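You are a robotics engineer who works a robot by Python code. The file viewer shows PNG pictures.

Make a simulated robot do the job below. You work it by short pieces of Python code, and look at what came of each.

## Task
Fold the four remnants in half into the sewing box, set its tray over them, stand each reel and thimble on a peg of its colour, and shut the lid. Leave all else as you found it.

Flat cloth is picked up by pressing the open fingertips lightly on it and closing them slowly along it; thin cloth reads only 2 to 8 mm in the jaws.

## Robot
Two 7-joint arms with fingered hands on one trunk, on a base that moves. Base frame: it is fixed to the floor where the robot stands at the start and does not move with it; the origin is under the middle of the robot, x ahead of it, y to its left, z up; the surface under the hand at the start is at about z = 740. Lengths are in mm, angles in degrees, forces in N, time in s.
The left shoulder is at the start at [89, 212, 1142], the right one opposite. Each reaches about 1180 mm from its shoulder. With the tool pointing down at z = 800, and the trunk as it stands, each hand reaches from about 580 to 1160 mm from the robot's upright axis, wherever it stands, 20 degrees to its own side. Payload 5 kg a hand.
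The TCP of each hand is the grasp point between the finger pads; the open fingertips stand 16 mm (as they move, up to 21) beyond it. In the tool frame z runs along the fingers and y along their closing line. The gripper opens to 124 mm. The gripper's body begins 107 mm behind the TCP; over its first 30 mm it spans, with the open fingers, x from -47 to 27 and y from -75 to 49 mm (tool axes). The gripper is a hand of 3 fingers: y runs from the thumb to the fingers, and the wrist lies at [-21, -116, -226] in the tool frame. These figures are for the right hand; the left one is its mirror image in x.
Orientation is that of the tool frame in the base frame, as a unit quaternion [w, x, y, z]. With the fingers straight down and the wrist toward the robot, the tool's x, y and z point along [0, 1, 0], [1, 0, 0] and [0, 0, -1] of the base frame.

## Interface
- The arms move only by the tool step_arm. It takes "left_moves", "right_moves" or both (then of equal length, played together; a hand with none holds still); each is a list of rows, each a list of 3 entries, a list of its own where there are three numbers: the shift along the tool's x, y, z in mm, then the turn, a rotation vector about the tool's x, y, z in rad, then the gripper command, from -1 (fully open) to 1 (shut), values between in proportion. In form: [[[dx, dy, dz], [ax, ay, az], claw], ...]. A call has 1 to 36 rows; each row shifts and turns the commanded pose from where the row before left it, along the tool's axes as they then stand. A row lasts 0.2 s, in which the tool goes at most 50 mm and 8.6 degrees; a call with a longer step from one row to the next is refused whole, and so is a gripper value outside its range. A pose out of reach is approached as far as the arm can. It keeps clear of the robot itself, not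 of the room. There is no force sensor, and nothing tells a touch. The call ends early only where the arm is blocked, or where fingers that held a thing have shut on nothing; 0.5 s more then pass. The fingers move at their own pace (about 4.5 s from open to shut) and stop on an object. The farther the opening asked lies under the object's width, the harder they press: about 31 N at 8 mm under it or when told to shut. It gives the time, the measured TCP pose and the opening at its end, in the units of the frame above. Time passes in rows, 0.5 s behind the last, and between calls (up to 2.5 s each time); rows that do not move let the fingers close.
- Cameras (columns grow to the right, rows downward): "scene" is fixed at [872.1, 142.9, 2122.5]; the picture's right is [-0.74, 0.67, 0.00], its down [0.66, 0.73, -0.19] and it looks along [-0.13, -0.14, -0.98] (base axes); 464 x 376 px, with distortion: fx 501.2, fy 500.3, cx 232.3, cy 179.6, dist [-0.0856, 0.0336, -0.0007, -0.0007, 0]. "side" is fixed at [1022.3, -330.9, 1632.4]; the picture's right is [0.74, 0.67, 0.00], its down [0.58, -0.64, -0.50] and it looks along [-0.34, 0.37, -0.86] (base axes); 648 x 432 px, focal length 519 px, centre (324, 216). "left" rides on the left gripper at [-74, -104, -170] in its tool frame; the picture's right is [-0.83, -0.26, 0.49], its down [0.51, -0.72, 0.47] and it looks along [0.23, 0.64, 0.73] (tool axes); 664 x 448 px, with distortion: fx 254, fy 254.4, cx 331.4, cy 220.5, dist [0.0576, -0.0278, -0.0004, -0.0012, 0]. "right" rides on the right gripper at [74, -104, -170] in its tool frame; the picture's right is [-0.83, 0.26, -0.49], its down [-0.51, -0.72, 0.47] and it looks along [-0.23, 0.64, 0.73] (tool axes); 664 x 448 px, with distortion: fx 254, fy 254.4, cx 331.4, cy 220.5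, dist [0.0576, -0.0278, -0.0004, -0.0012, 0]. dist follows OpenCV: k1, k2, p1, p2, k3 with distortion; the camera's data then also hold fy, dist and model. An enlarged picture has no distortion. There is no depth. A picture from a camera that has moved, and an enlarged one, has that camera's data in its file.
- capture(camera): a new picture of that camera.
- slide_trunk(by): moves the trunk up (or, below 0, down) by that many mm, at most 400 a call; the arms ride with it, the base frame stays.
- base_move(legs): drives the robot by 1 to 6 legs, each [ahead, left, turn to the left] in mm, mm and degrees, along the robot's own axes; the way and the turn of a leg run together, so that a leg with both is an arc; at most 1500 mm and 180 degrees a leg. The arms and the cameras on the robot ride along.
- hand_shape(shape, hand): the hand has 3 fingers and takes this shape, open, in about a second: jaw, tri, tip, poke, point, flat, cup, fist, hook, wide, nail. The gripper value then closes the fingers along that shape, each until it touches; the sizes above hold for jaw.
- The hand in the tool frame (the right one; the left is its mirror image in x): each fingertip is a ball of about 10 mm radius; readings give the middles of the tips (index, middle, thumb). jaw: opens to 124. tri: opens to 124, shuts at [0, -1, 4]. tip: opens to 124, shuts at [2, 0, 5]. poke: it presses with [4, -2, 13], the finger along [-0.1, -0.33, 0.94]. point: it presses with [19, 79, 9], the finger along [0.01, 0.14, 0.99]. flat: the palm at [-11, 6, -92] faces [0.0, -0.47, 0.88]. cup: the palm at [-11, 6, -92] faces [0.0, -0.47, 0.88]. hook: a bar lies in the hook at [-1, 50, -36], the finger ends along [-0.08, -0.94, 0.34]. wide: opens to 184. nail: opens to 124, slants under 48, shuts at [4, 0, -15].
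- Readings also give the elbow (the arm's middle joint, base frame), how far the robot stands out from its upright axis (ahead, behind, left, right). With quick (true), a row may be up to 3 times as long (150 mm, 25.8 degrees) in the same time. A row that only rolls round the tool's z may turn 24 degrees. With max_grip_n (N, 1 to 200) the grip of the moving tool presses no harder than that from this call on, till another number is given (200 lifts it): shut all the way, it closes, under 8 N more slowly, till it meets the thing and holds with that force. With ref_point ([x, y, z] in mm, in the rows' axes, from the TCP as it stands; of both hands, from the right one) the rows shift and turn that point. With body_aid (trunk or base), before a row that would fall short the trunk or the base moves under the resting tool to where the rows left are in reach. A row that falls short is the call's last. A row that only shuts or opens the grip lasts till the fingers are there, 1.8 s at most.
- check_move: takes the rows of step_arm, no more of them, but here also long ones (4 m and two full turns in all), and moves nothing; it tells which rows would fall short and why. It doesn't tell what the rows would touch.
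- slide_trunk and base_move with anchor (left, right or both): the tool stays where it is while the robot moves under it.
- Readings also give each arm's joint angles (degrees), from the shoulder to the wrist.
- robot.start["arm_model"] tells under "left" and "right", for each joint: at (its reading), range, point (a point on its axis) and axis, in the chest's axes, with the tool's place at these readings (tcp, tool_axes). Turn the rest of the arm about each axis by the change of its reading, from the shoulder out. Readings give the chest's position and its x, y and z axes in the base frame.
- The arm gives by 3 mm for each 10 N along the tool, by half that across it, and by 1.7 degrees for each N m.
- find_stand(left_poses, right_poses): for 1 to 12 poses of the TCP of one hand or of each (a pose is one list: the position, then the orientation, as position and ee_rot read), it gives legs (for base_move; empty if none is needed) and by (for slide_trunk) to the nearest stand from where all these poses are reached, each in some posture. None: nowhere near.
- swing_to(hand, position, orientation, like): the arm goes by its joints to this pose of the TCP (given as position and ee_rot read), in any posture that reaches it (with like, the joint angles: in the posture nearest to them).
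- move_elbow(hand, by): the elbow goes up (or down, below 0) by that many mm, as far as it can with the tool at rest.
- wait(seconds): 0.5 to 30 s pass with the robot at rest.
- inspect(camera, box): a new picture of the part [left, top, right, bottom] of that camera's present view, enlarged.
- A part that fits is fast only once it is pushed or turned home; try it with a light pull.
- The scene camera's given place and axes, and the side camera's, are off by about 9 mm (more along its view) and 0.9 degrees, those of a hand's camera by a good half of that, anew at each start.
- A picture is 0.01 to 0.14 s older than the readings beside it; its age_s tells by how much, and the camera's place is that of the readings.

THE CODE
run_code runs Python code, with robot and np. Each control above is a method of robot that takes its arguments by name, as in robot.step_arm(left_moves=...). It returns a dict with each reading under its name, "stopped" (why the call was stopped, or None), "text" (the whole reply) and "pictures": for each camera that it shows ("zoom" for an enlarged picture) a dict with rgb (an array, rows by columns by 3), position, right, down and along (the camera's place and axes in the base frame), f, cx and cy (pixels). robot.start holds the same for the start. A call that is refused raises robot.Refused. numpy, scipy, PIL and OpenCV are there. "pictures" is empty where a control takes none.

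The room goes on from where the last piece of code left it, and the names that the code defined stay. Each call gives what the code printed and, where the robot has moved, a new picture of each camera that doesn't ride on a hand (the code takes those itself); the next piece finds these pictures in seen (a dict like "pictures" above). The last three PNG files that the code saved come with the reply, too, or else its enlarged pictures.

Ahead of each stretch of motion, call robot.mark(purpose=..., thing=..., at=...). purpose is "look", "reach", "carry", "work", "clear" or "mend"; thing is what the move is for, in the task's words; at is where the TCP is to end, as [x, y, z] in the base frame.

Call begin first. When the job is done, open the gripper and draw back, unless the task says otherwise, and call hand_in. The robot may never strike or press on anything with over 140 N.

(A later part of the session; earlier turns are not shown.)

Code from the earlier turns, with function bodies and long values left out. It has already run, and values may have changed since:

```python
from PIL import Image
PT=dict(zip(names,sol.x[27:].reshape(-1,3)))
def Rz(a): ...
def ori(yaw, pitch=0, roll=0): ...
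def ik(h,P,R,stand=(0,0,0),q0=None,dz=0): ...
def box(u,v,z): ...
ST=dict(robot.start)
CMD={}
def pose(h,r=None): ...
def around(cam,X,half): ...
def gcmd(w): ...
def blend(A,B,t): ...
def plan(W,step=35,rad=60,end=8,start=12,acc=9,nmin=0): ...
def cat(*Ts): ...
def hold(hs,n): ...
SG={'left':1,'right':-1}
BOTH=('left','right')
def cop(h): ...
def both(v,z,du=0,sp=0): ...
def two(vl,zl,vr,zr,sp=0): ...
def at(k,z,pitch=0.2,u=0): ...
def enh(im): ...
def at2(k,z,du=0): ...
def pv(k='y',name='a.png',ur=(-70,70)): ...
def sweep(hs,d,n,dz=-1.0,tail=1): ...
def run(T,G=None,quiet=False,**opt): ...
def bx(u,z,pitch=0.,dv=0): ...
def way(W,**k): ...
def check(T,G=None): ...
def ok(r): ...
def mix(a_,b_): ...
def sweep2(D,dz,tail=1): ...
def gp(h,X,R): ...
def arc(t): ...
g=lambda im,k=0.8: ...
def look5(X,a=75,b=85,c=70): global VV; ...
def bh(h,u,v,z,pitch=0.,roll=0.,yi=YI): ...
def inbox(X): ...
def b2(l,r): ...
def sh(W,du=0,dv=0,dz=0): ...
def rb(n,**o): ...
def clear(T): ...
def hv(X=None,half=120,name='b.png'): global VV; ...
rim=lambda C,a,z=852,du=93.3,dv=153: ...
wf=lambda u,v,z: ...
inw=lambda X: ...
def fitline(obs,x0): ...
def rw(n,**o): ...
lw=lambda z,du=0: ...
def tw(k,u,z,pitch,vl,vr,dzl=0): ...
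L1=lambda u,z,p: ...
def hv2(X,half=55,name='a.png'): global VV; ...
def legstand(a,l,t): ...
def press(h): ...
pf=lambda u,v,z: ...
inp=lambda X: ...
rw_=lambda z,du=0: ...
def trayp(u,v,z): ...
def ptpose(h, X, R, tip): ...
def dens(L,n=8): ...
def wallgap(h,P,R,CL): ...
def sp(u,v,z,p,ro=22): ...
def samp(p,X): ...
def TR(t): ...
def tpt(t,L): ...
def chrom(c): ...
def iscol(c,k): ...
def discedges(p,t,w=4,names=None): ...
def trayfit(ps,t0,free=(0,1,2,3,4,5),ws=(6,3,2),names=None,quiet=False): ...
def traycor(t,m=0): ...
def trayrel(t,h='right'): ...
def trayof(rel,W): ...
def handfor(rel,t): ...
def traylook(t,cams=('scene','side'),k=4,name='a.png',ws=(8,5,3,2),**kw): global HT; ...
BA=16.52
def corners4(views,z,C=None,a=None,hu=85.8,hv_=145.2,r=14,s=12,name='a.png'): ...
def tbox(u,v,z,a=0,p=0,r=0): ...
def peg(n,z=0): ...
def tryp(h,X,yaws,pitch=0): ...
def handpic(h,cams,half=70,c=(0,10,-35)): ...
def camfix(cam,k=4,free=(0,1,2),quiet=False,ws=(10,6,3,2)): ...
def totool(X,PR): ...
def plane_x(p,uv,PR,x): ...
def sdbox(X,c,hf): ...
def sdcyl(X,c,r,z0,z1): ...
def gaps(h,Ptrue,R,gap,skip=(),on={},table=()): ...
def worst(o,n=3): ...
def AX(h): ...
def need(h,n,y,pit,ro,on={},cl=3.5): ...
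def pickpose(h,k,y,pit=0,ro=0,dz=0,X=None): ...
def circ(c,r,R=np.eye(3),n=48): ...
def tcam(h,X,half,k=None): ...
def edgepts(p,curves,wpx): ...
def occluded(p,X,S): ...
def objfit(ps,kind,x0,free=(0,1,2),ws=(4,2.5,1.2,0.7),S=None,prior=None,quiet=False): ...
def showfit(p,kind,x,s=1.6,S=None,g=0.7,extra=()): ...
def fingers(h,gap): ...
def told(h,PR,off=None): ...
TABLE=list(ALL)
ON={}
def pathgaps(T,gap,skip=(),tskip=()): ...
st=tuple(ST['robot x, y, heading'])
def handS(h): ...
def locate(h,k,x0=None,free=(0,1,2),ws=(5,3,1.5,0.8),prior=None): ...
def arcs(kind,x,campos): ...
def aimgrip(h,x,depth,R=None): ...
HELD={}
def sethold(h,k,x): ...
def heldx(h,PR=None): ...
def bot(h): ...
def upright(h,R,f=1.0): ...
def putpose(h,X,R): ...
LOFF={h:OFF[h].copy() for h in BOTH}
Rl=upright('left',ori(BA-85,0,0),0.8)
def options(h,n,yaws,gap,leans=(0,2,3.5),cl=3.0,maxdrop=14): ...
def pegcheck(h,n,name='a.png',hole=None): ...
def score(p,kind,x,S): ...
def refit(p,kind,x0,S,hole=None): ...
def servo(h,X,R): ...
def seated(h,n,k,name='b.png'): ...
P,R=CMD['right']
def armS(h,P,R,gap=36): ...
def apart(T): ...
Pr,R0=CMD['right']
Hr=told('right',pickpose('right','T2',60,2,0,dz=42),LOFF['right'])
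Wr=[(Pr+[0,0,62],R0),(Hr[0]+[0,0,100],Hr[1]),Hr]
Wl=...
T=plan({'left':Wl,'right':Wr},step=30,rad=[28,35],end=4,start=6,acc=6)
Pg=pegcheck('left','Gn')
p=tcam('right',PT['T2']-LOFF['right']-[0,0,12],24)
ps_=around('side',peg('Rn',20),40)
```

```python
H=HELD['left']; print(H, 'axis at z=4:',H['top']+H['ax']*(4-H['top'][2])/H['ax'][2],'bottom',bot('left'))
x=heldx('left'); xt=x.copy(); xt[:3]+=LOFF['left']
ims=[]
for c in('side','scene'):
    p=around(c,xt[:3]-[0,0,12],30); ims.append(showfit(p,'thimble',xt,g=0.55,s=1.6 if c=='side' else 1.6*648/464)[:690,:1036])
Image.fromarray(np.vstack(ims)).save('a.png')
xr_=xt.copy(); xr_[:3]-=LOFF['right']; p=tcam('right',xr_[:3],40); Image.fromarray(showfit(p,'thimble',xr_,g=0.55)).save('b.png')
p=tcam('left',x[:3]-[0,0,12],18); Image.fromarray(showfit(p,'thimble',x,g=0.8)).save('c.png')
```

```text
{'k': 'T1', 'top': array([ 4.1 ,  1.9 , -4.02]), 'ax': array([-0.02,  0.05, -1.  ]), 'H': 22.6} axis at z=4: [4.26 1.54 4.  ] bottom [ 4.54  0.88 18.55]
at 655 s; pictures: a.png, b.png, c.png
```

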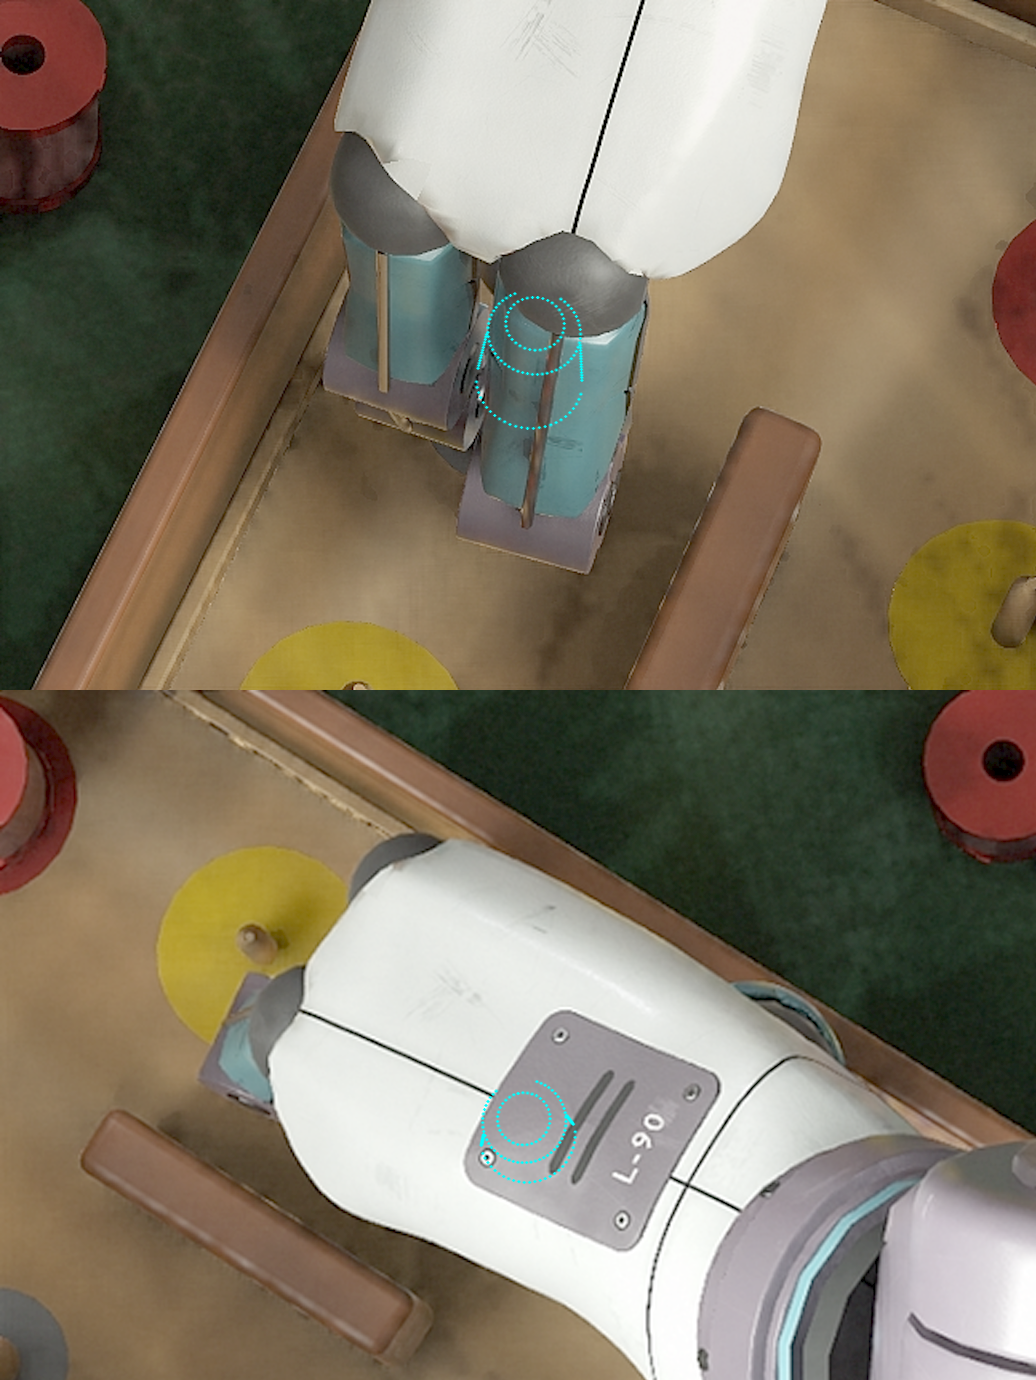

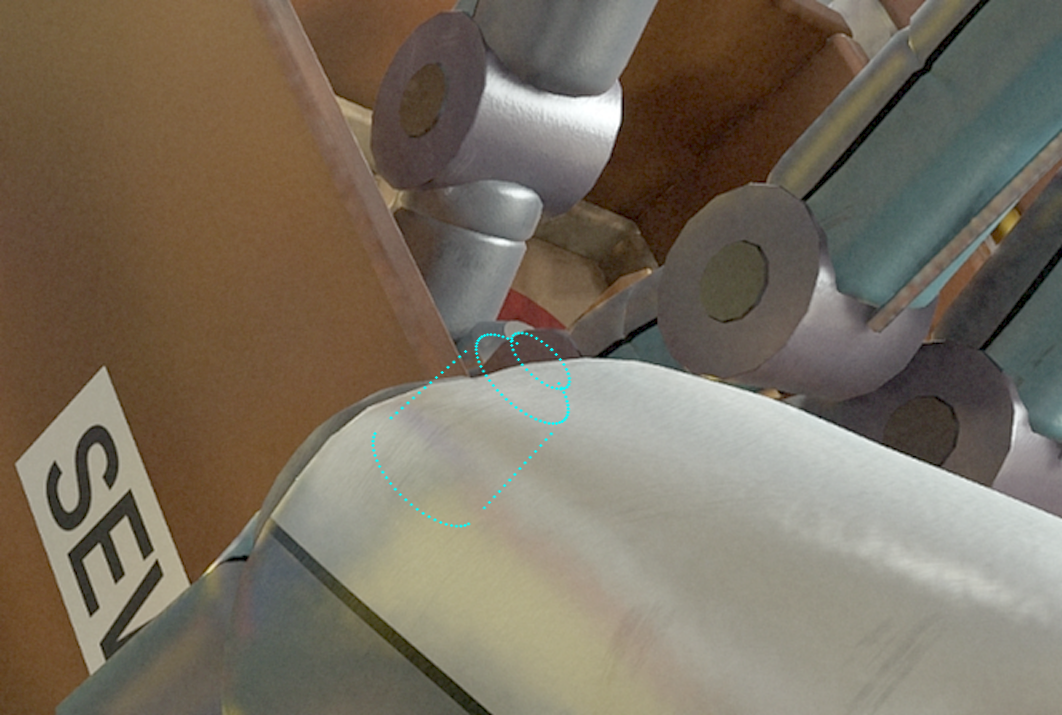

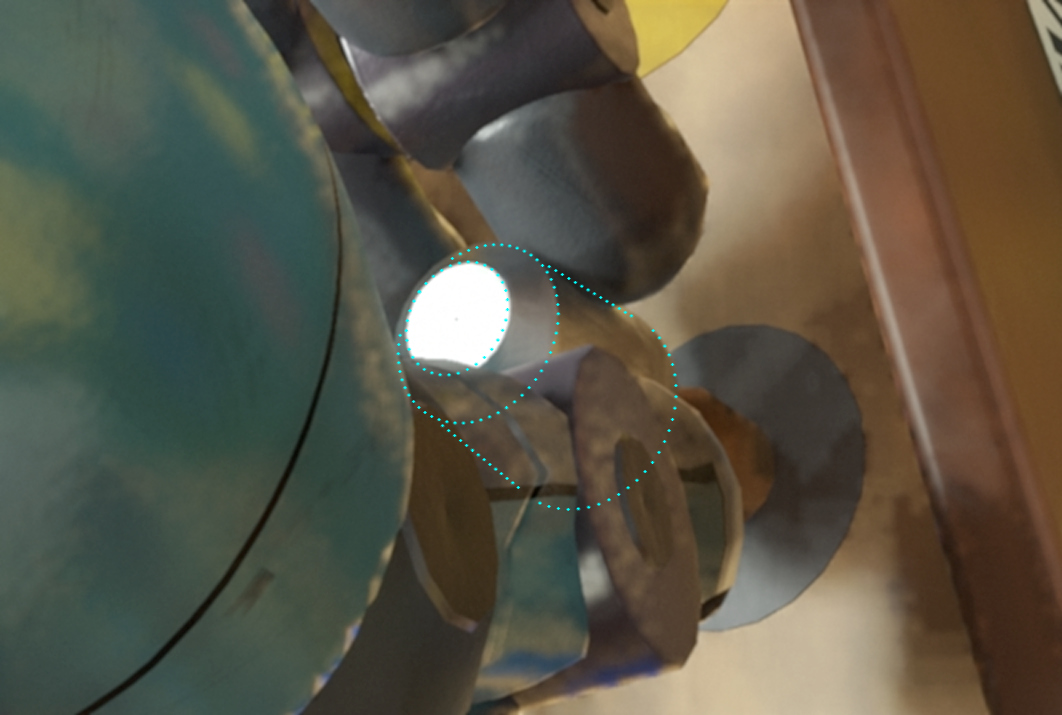

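```python
x0=np.r_[PT['T2']-LOFF['right'],0,0]; x0[2]-=0.5
xr,i1=locate('right','T2',x0=x0,ws=(1.5,1,0.6),free=(0,1))
def aimgrip(h,x,depth,R=None,ax=None):
    R=CMD[h][1] if R is None else R; ax=AX(h) if ax is None else np.array(ax,float)
    return (np.array(x[:3])-[0,0,depth]-R@ax-(pose(h)[0]-CMD[h][0]),R)
Wr=aimgrip('right',xr,8.0,ax=(-3.6,2.0,4.5)); print(Wr[0])
Rg=upright('left',pose('left')[1],0.8)
Wl=[servo('left',Pg+[0,0,15],Rg),servo('left',Pg+[0,0,2],Rg)]
Tl=cat(plan({'left':Wl[:1]},step=5,end=3,start=3,acc=3,nmin=3),{'left':[blend(Wl[0],Wl[1],f) for f in(0.15,0.38,0.62,0.85,1)]})
T=plan({'right':[(Wr[0]+[0,0,25],Wr[1]),Wr]},step=12,rad=8,end=3,start=4,acc=4,nmin=len(Tl['left']))
n=len(T['right']); T['left']=Tl['left']+[Tl['left'][-1]]*(n-len(Tl['left']))
r=check(T)
if ok(r):
    run(T); Pg=pegcheck('left','Gn')
    xr,i1=locate('right','T2',x0=xr,ws=(1.5,1,0.6),free=(0,1)); Image.fromarray(i1).save('b.png')
    P,R=pose('left'); print(worst(gaps('left',P+LOFF['left'],R,22,skip=['Gn'],on=ON)))
```

```text
thimble [ 765.4  -197.33  764.89    0.      0.  ] n 87 inl 76
right T2 true-told [-1.3 -5.5 -1.3] in tool [-2.1 -0.4 36.4]
[ 759.99 -198.2   762.28]
10 rows: every row is in reach

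t 656.8 stopped None base [-6.9, 46.8, 11.5] chest [63.1, 62.7, 1152.8]
  right [ 760.8 -197.8  761.7] meas-cmd [ 0.81  0.4  -0.58] rot [-0.14  0.14  0.04] gap 29.6 tips [[9.2, 24.6, 5.2], [-14.6, 24.1, 4.2], [0.2, -25.5, 4.6]] q [94.0, 71.0, -72.0, 95.0, 111.0, -54.0, -54.0]
  left [850.6 -15.1 819.1] meas-cmd [ 1.21 -0.7  -0.16] rot [-0.1   0.03 -0.14] gap 8.3 tips [[-7.5, 13.0, 4.8], [16.2, 13.2, 3.8], [-0.4, -13.9, 2.4]] q [111.0, 8.0, -82.0, 66.0, 95.0, -55.0, -29.0]
tray [910.61 -33.74 797.88  16.25  -0.24   0.5 ] dr -0.12 rms 0.22 [('left', {'Rn': 18, 'Yn': 16, 'Gn': 1, 'Bn': 60, 'Yf': 32, 'Rf': 56})]
thimble [855.79 -15.21 823.15   0.26   0.78] score 688
moved in grip [ 0.72 -0.05 -0.03  0.36  1.44]
true-told [ 1.4  0.8 -0.1] bottom - peg (box axes) [ 0.08 -0.59  2.57] lean [0.3 0.8]
thimble [ 765.09 -197.36  764.89    0.      0.  ] n 120 inl 100
right T2 true-told [-1.  -5.5 -1.3] in tool [-4.1  1.5 -3.1]
[('floor', 7.2), ('handle', 14.3), ('front', 14.6)]
at 657 s; pictures: scene, side, a.png, b.png
```

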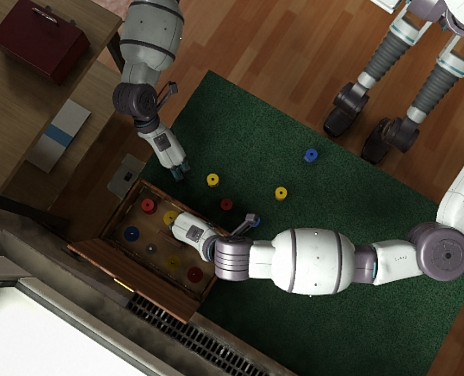

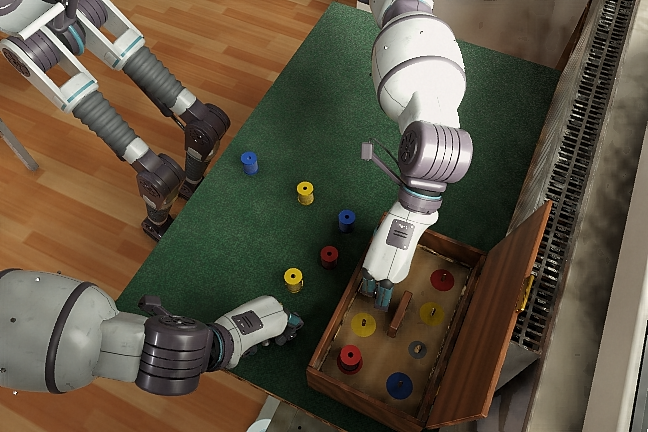

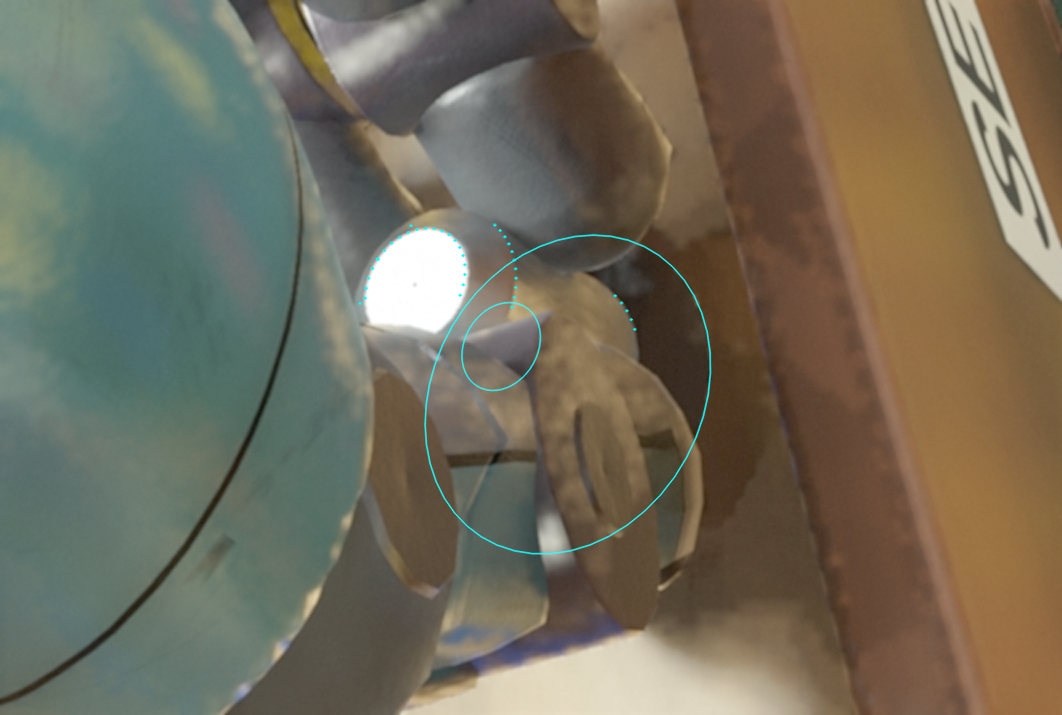

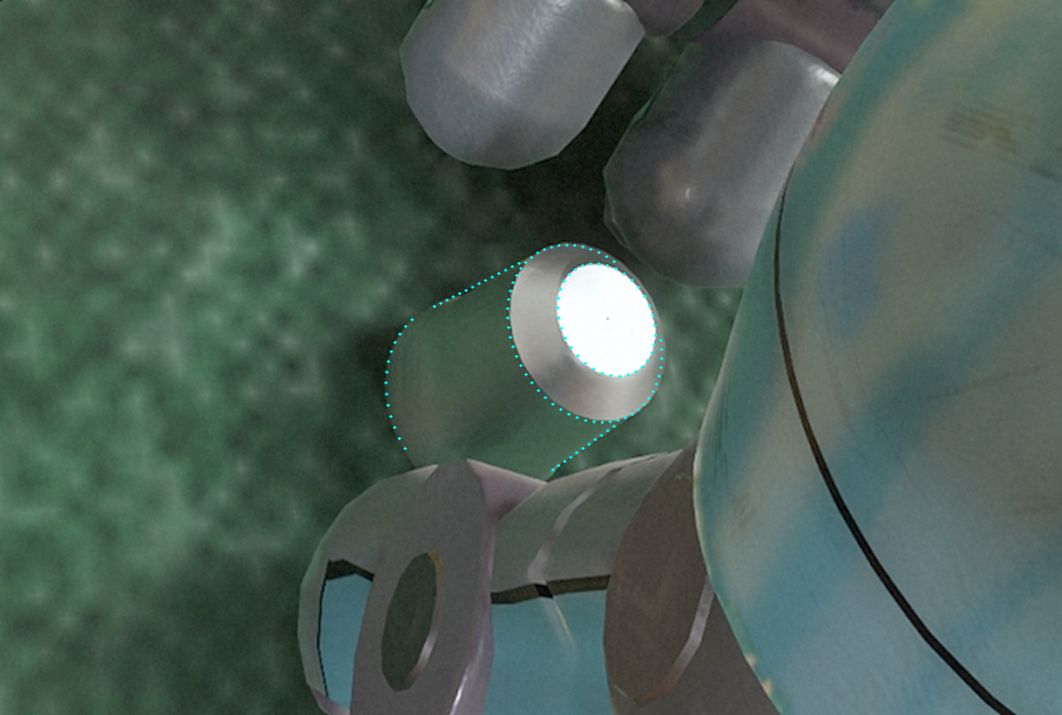

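```python
robot.mark(purpose='reach',thing='second thimble',at=list(CMD['right'][0]))
run(hold(BOTH,2),{'left':gcmd(23),'right':1.0},max_grip_n=10)
seated('left','Gn','T1','a.png')
p=tcam('right',xr[:3]-[0,0,12],24); S=handS('right'); xr=refit(p,'thimble',xr,S); Image.fromarray(showfit(p,'thimble',xr,S=S)).save('b.png'); sethold('right','T2',xr); print(HELD['right'])
```

```text
t 658.7 stopped None base [-6.9, 46.8, 11.5] chest [63.1, 62.7, 1152.8]
  left [850.4 -15.1 818. ] meas-cmd [ 1.01 -0.7  -1.26] rot [-0.1   0.03 -0.14] gap 22.9 tips [[-8.1, 21.8, 4.7], [15.9, 21.0, 4.3], [-0.1, -22.1, 5.0]] q [111.0, 8.0, -82.0, 66.0, 95.0, -55.0, -29.0]
  right [ 760.8 -198.   762. ] meas-cmd [ 0.81  0.2  -0.28] rot [-0.15  0.02  0.04] gap 5.7 tips [[9.3, 10.3, 4.3], [-15.3, 14.3, 5.4], [1.2, -13.1, 4.2]] q [94.0, 71.0, -72.0, 95.0, 111.0, -54.0, -54.0]
thimble [855.08 -15.43 820.43   0.93   1.33] score 1775
off the seat (box axes) [-0.4 -0.8 -0.1] lean [0.9 1.3]
thimble [ 765.62 -197.28  766.88   -1.18    1.76] score 673
{'k': 'T2', 'top': array([-4.52,  1.98, -4.82]), 'ax': array([-0.03,  0.06, -1.  ]), 'H': 22.6}
at 659 s; pictures: scene, side, a.png, b.png
```

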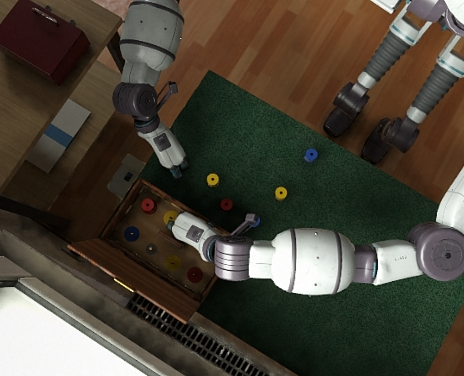

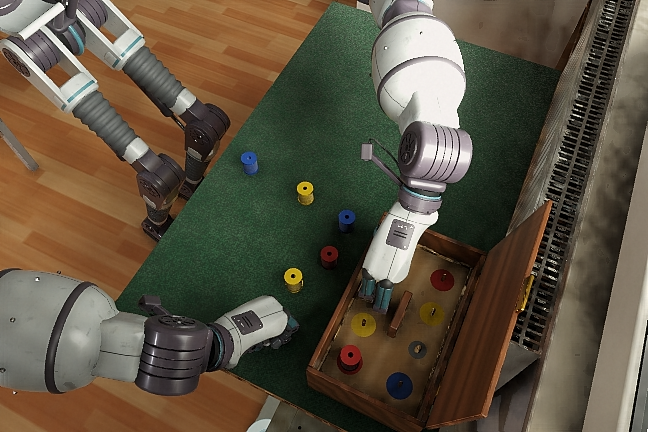

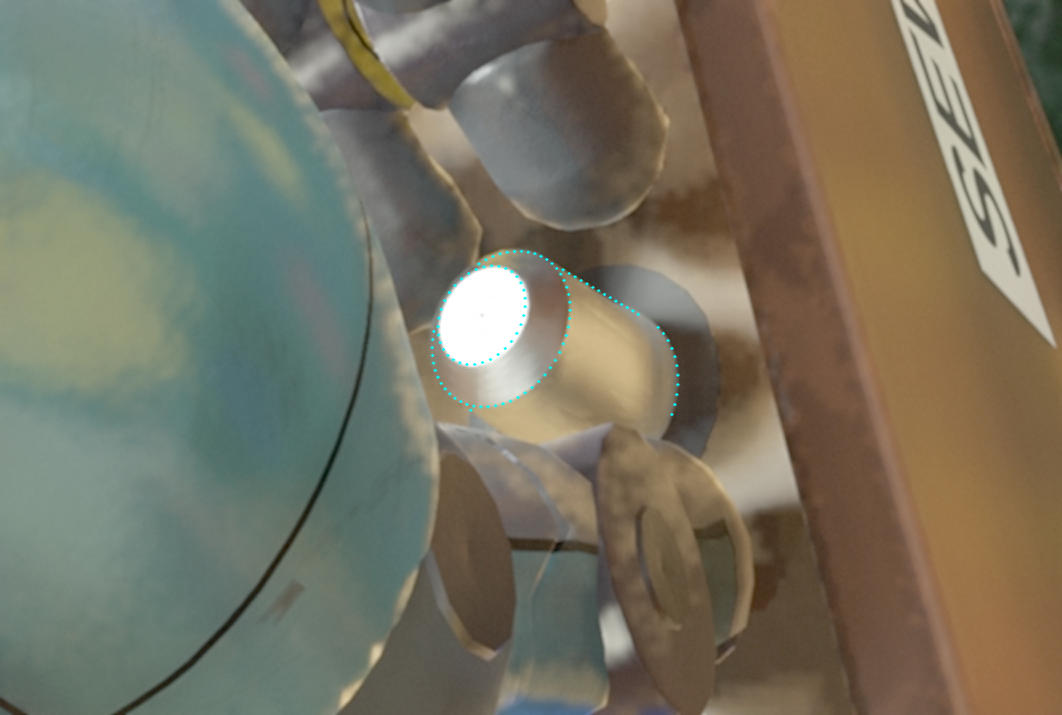

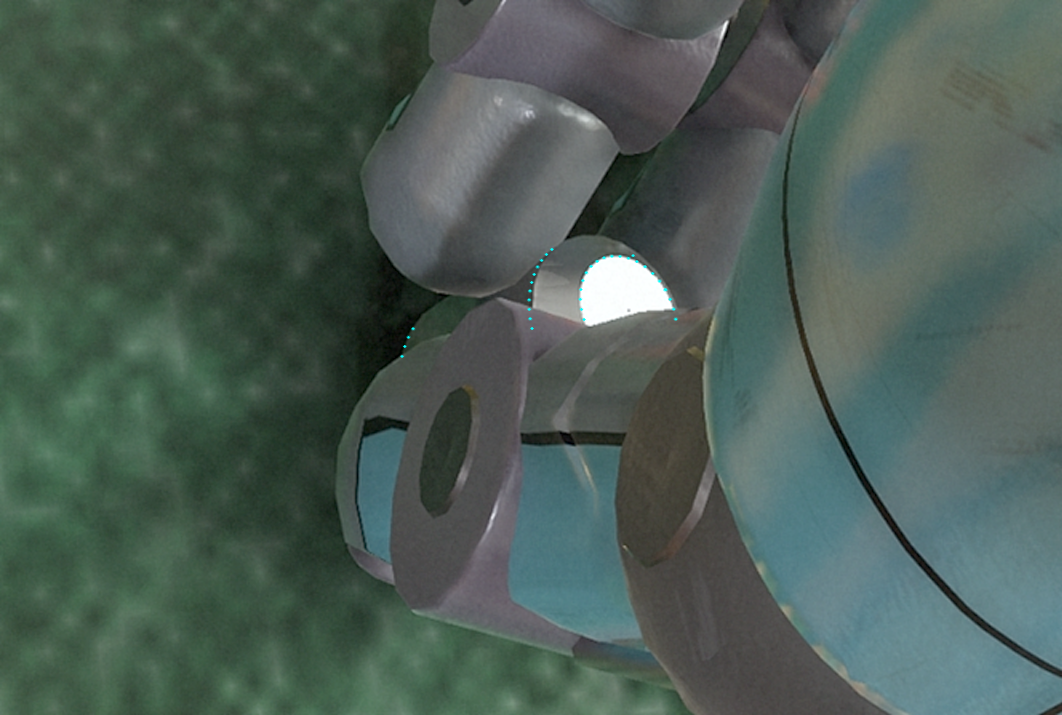

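```python
ON['Gn']='T1'; TABLE.remove('T2')
op=options('right','Gf',(78,82,86,90),23,cl=7,leans=(0,2))
Rr=upright('right',ori(BA+86,0,0)); print(worst(gaps('right',putpose('right',peg('Gf',1),Rr)[0],Rr,23,skip=['Gf'],on=ON)))
Pr,R0=CMD['right']; Pl,L0=CMD['left']
Hl=told('left',pickpose('left','Y1',-78,2,0,dz=36),np.array([1.5,-1.2,0.4]))
Wl=[(Pl+[0,0,85],L0),(Hl[0]+Rz(BA)@[40,-25,95],Hl[1]),Hl]
Wr=[(Pr+[0,0,135],R0),told('right',putpose('right',peg('Gf',78),Rr),LOFF['right']),told('right',putpose('right',peg('Gf',18),Rr),LOFF['right'])]
T=plan({'left':Wl,'right':Wr},step=34,rad=[35,35],end=4,start=5,acc=7)
pathgaps(T,{'left':30,'right':8}); apart(T); print([inbox(P+LOFF['right']+R@bot('right')).round().tolist() for P,R in T['right']]); r=check(T)
```

```text
(82, 0, 0, 0, [('back', 7.0), ('lid', 17.1)])
(86, 0, 0, 0, [('back', 11.0), ('handle', 17.1)])
(90, 0, 0, 0, [('back', 14.7), ('handle', 14.8)])
(82, 2, 135, 0, [('back', 8.3), ('handle', 17.9)])
(82, 2, 180, 0, [('back', 8.9), ('Bf', 17.2)])
(82, 2, 225, 0, [('back', 8.5), ('Bf', 16.0)])
[('floor', 4.4), ('back', 11.0), ('handle', 17.4)]
left Gn:3 Gn:4 Gn:10 front:15 front:21 front:34 front:36 front:37 front:38 front:47 front:62 front:78 front:96 Y1:98 Y1:76 Y1:56 Y1:41 Y1:29 Y1:21 Y1:18
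right table:11 table:23 table:41 front:47 front:57 front:62 front:52 front:34 front:29 front:30 Rn:44 handle:38 handle:37 lid:29 back:18 back:13 back:11 back:11 back:11 back:11
apart [95, 95, 94, 92, 89, 81, 54, 38, 43, 64, 102, 147, 194, 204, 208, 216, 222, 226, 230, 231] joint margin 27
[[-192.0, -121.0, 748.0], [-192.0, -121.0, 760.0], [-192.0, -121.0, 778.0], [-192.0, -121.0, 803.0], [-192.0, -121.0, 833.0], [-187.0, -119.0, 865.0], [-160.0, -110.0, 877.0], [-130.0, -98.0, 877.0], [-99.0, -87.0, 877.0], [-69.0, -76.0, 877.0], [-38.0, -65.0, 877.0], [-8.0, -54.0, 876.0], [23.0, -43.0, 876.0], [44.0, -35.0, 867.0], [48.0, -34.0, 853.0], [48.0, -34.0, 840.0], [48.0, -34.0, 830.0], [48.0, -34.0, 823.0], [48.0, -34.0, 818.0], [48.0, -34.0, 816.0]]
20 rows: every row is in reach
at 659 s; pictures: scene, side
```

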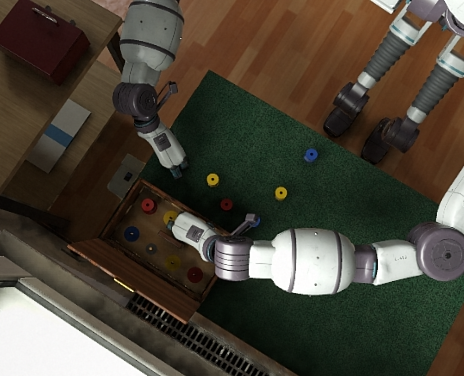

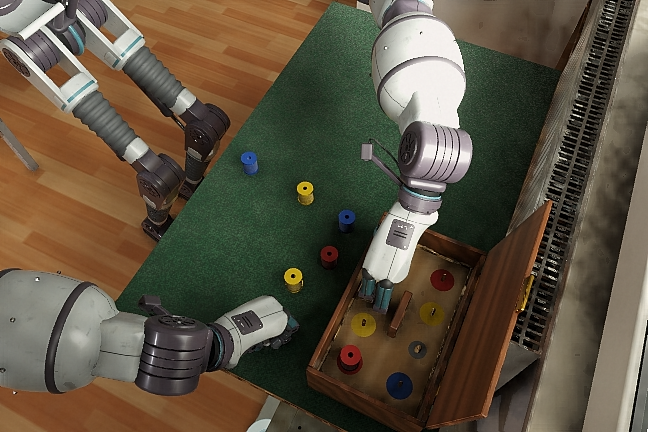

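```python
robot.mark(purpose='carry',thing='second thimble',at=list(Wr[-1][0]-[0,0,16]))
run(T,{'right':1.0,'left':[gcmd(23)]*6+[gcmd(43)]})
Pg=pegcheck('right','Gf')
H=HELD['right']; print('axis at z=4:',H['top']+H['ax']*(4-H['top'][2])/H['ax'][2],'bottom',bot('right'))
xl,i2=locate('left','Y1',x0=np.r_[PT['Y1']-[1.5,-1.2,0.4],0,0]); Image.fromarray(i2).save('b.png')
ps_=around('scene',peg('Gn',10),30); Image.fromarray(showfit(ps_,'thimble',np.r_[peg('Gn',22.6),0,0],g=0.55,s=2)).save('c.png')
```

```text
t 663.2 stopped None base [-6.9, 46.8, 11.5] chest [63.0, 62.8, 1152.7]
  left [602.5  62.5 811.2] meas-cmd [ 1.13 -0.08 -0.32] rot [-0.1  -0.11 -0.03] gap 41.1 tips [[-8.3, 30.5, 4.6], [16.1, 30.8, 4.7], [-0.2, -32.8, 3.7]] q [110.0, 34.0, -89.0, 117.0, 69.0, -51.0, 13.0]
  right [966.4 -48.5 833.9] meas-cmd [ 1.35  0.17 -1.32] rot [-0.24  0.13  0.13] gap 5.5 tips [[7.7, 7.3, 3.1], [-16.2, 14.5, 5.0], [1.2, -11.5, 4.1]] q [111.0, 30.0, -69.0, 38.0, 112.0, -86.0, -87.0]
tray [914.02 -26.63 799.59  16.09  -0.67  -0.42] dr -0.06 rms 0.16 [('right', {'Rn': 25, 'Yn': 58, 'Gn': 43, 'Bn': 57, 'Bf': 54, 'Gf': 31, 'Yf': 23, 'Rf': 57})]
thimble [973.52 -45.5  838.48   3.78   4.02] score 216
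moved in grip [ 3.19  0.38 -0.44  4.02  3.89]
true-told [-1.9 -6.1 -2.5] bottom - peg (box axes) [ 3.05  1.13 15.59] lean [3.8 4. ]
axis at z=4: [-7.07  1.82  4.  ] bottom [-5.99  2.16 18.2 ]
reel [605.21  63.08 777.92   0.     0.  ] n 146 inl 140
left Y1 true-told [ 1.5 -1.   0.3] in tool [ 2.6 -0.5 33.3]
at 663 s; pictures: scene, side, a.png, b.png, c.png
```

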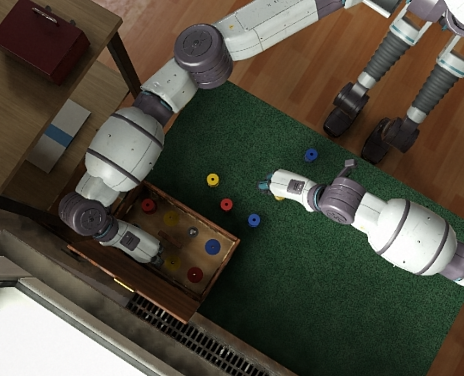

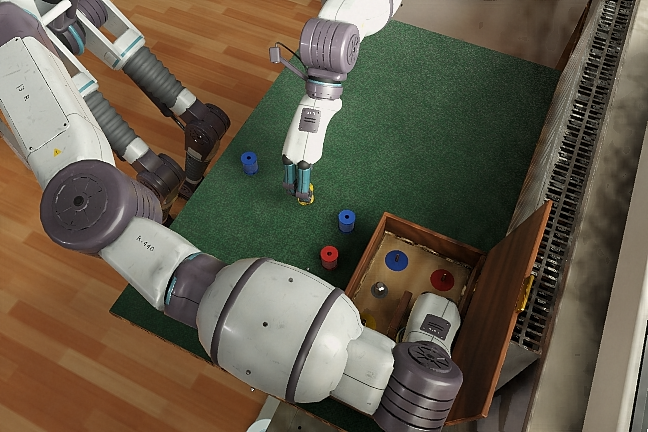

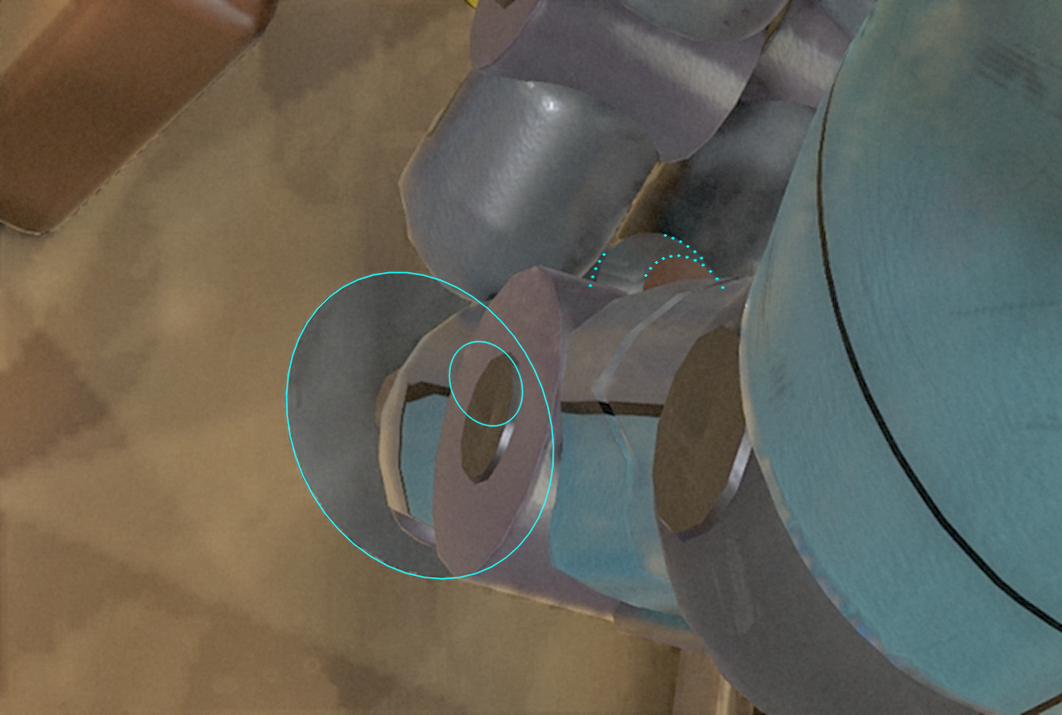

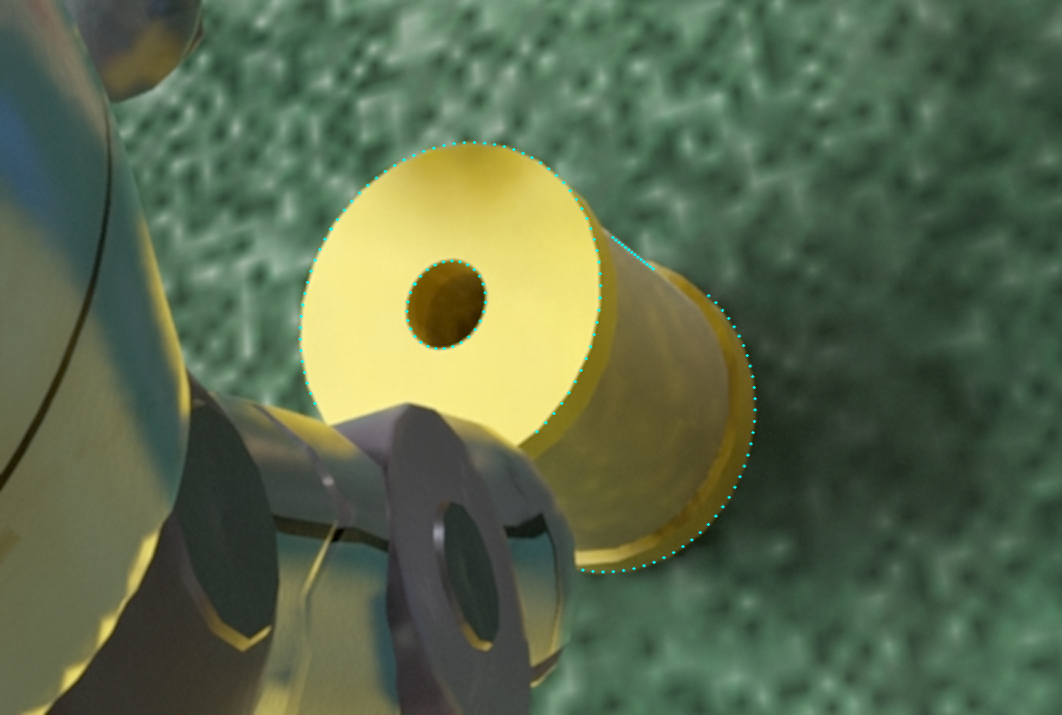

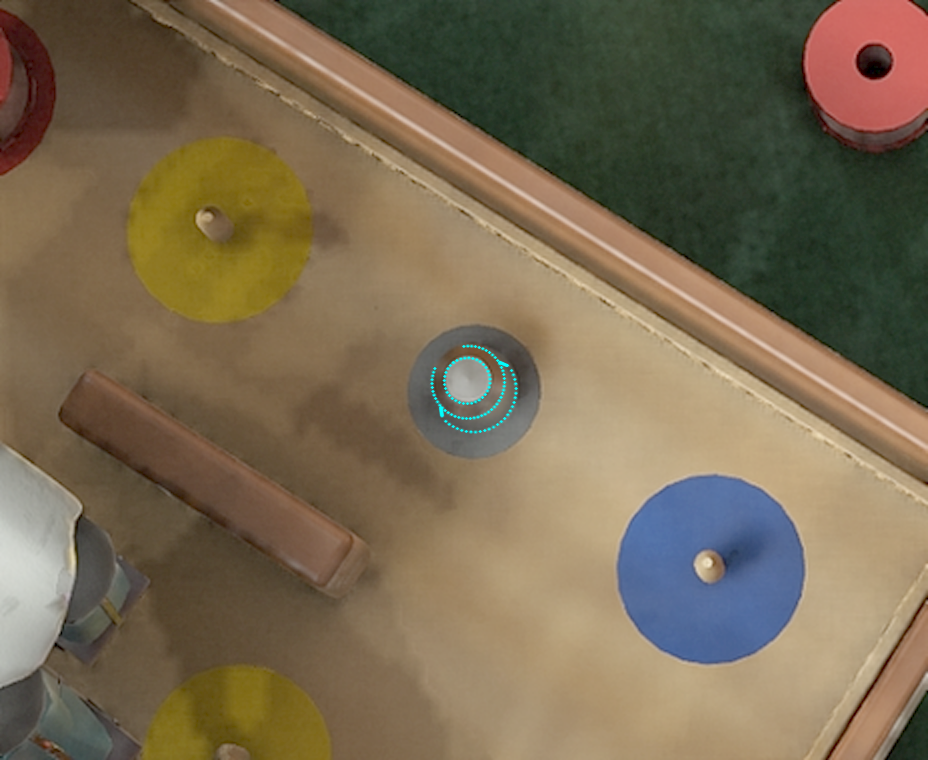

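```python
HELD['right'].update(top=np.array([-7.5,1.7,-4.4]),ax=np.array([-0.035,0.0,-1.0]))
Rg=pose('right')[1]
Wr=[servo('right',Pg+[0,0,14.5],Rg),servo('right',Pg+[0,0,2.5],Rg)]
print(Rz(BA).T@(Wr[0][0]-CMD['right'][0]))
Tr=cat(plan({'right':Wr[:1]},step=5,end=3,start=3,acc=3,nmin=3),{'right':[blend(Wr[0],Wr[1],f) for f in(0.15,0.38,0.62,0.85,1)]})
Wl=aimgrip('left',xl,6.0,ax=(2.0,0.5,4.5))
T=plan({'left':[(Wl[0]+[0,0,22],Wl[1]),Wl]},step=12,rad=8,end=3,start=4,acc=4,nmin=len(Tr['right']))
n=len(T['left']); T['right']=Tr['right']+[Tr['right'][-1]]*(n-len(Tr['right']))
r=check(T)
if ok(r):
    run(T); Pg=pegcheck('right','Gf')
    xl,i1=locate('left','Y1',x0=xl,ws=(2,1,0.6)); Image.fromarray(i1).save('b.png')
    P,R=pose('right'); print(worst(gaps('right',P+LOFF['right'],R,23,skip=['Gf'],on=ON)))
```

```text
[-3.74 -0.62 -1.08]
8 rows: every row is in reach

t 665.0 stopped None base [-6.9, 46.8, 11.5] chest [63.1, 62.7, 1152.4]
  left [603.   62.6 776.3] meas-cmd [ 0.99 -0.18 -0.42] rot [-0.1  -0.11 -0.03] gap 41.1 tips [[-8.3, 30.5, 4.6], [16.1, 30.8, 4.7], [-0.2, -32.8, 3.7]] q [108.0, 34.0, -91.0, 116.0, 67.0, -48.0, 12.0]
  right [963.  -50.3 820.2] meas-cmd [ 1.36  0.03 -1.94] rot [-0.24  0.13  0.13] gap 5.2 tips [[8.3, 6.2, 2.7], [-16.2, 14.5, 5.0], [0.2, -12.5, 3.7]] q [110.0, 31.0, -69.0, 39.0, 112.0, -86.0, -88.0]
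tray [914.   -26.56 799.57  16.09  -0.67  -0.42] dr -0.07 rms 0.18 [('right', {'Rn': 27, 'Yn': 59, 'Gn': 41, 'Bn': 57, 'Bf': 53, 'Gf': 6, 'Yf': 22, 'Rf': 55})]
thimble [970.45 -47.16 824.88   3.92   4.74] score 250
moved in grip [0.54 0.11 0.02 0.96 3.33]
true-told [-1.9 -6.1 -2.5] bottom - peg (box axes) [-0.63  0.46  2.02] lean [3.9 4.7]
reel [605.35  63.05 777.77   0.     0.  ] n 150 inl 139
left Y1 true-told [ 1.3 -0.9  0.5] in tool [ 2.3  0.8 -1.4]
[('floor', 5.8), ('back', 13.9), ('handle', 15.1)]
at 665 s; pictures: scene, side, a.png, b.png
```

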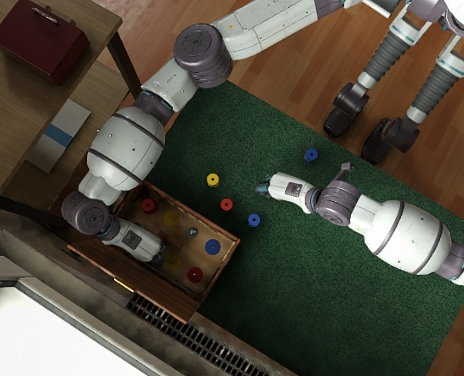

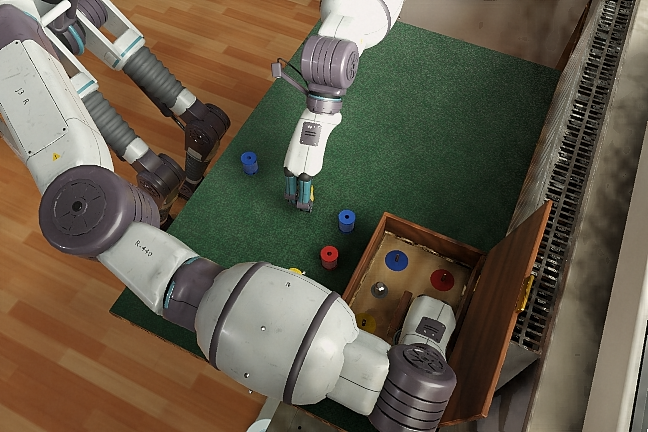

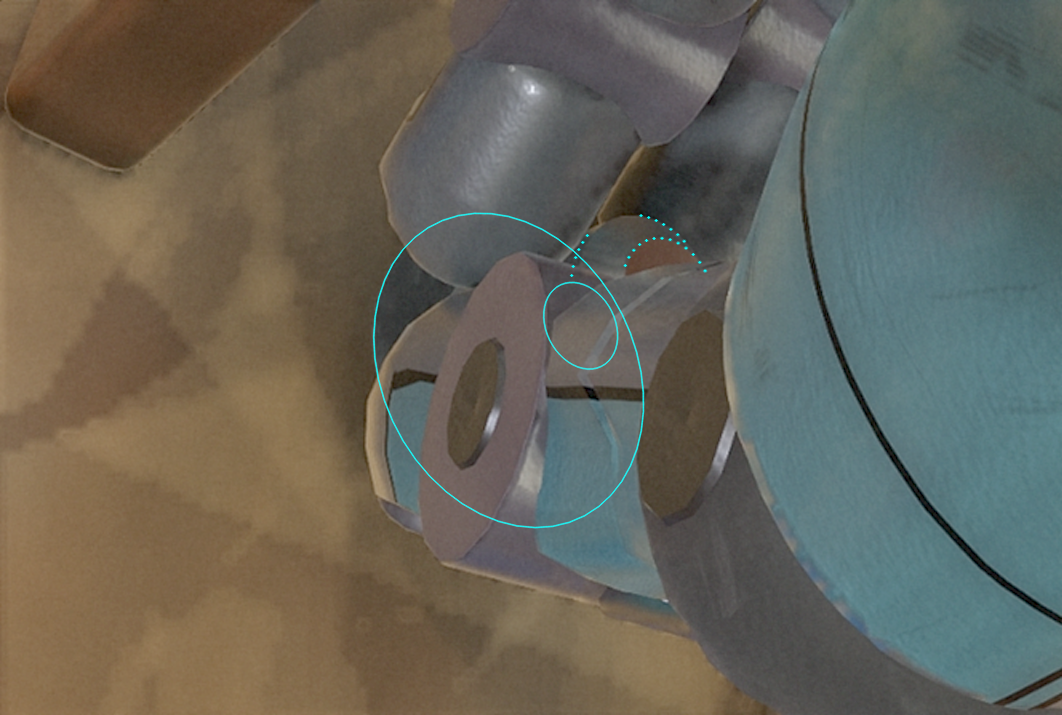

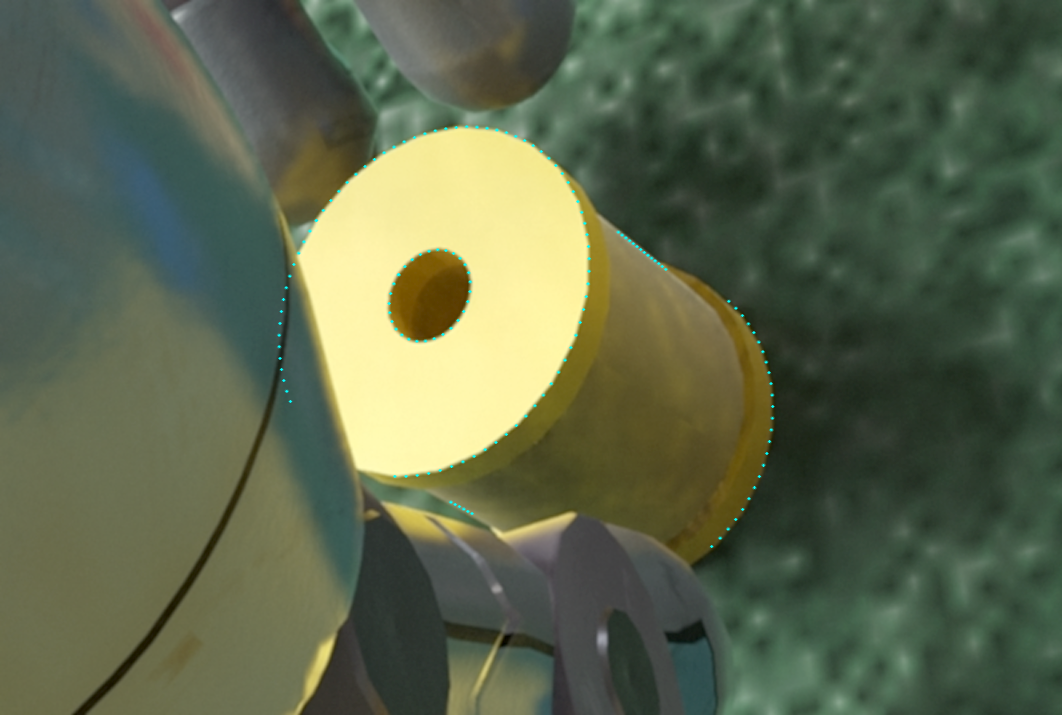

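```python
robot.mark(purpose='reach',thing='yellow reel',at=list(CMD['left'][0]))
run(hold(BOTH,2),{'right':gcmd(23),'left':gcmd(19)},max_grip_n=14)
seated('right','Gf','T2','a.png')
p=tcam('left',xl[:3]-[0,0,19],34); S=handS('left'); xl=refit(p,'reel',xl,S); Image.fromarray(showfit(p,'reel',xl,S=S)).save('b.png'); sethold('left','Y1',xl); print(HELD['left'])
```

```text
t 666.6 stopped None base [-6.9, 46.8, 11.5] chest [63.1, 62.7, 1152.4]
  left [603.1  62.6 776.5] meas-cmd [ 1.09 -0.18 -0.22] rot [-0.1  -0.11 -0.03] gap 24.4 tips [[-8.6, 20.0, 4.2], [14.9, 20.3, 4.1], [0.0, -21.8, 3.2]] q [108.0, 34.0, -91.0, 116.0, 67.0, -48.0, 12.0]
  right [963.  -50.2 820.5] meas-cmd [ 1.36  0.13 -1.64] rot [-0.24  0.13  0.13] gap 23.1 tips [[9.2, 20.4, 4.7], [-16.9, 21.6, 4.5], [-0.5, -23.5, 4.3]] q [110.0, 31.0, -69.0, 39.0, 112.0, -86.0, -88.0]
thimble [970.43 -45.32 822.94  -1.13   0.05] score 1440
off the seat (box axes) [ 1.2  0.2 -0. ] lean [-1.1  0.1]
reel [606.74  64.2  778.62  -0.56   0.96] score 2744
{'k': 'Y1', 'top': array([ 3.96,  0.41, -2.11]), 'ax': array([ 0.02,  0.04, -1.  ]), 'H': 37.8}
at 667 s; pictures: scene, side, a.png, b.png
```

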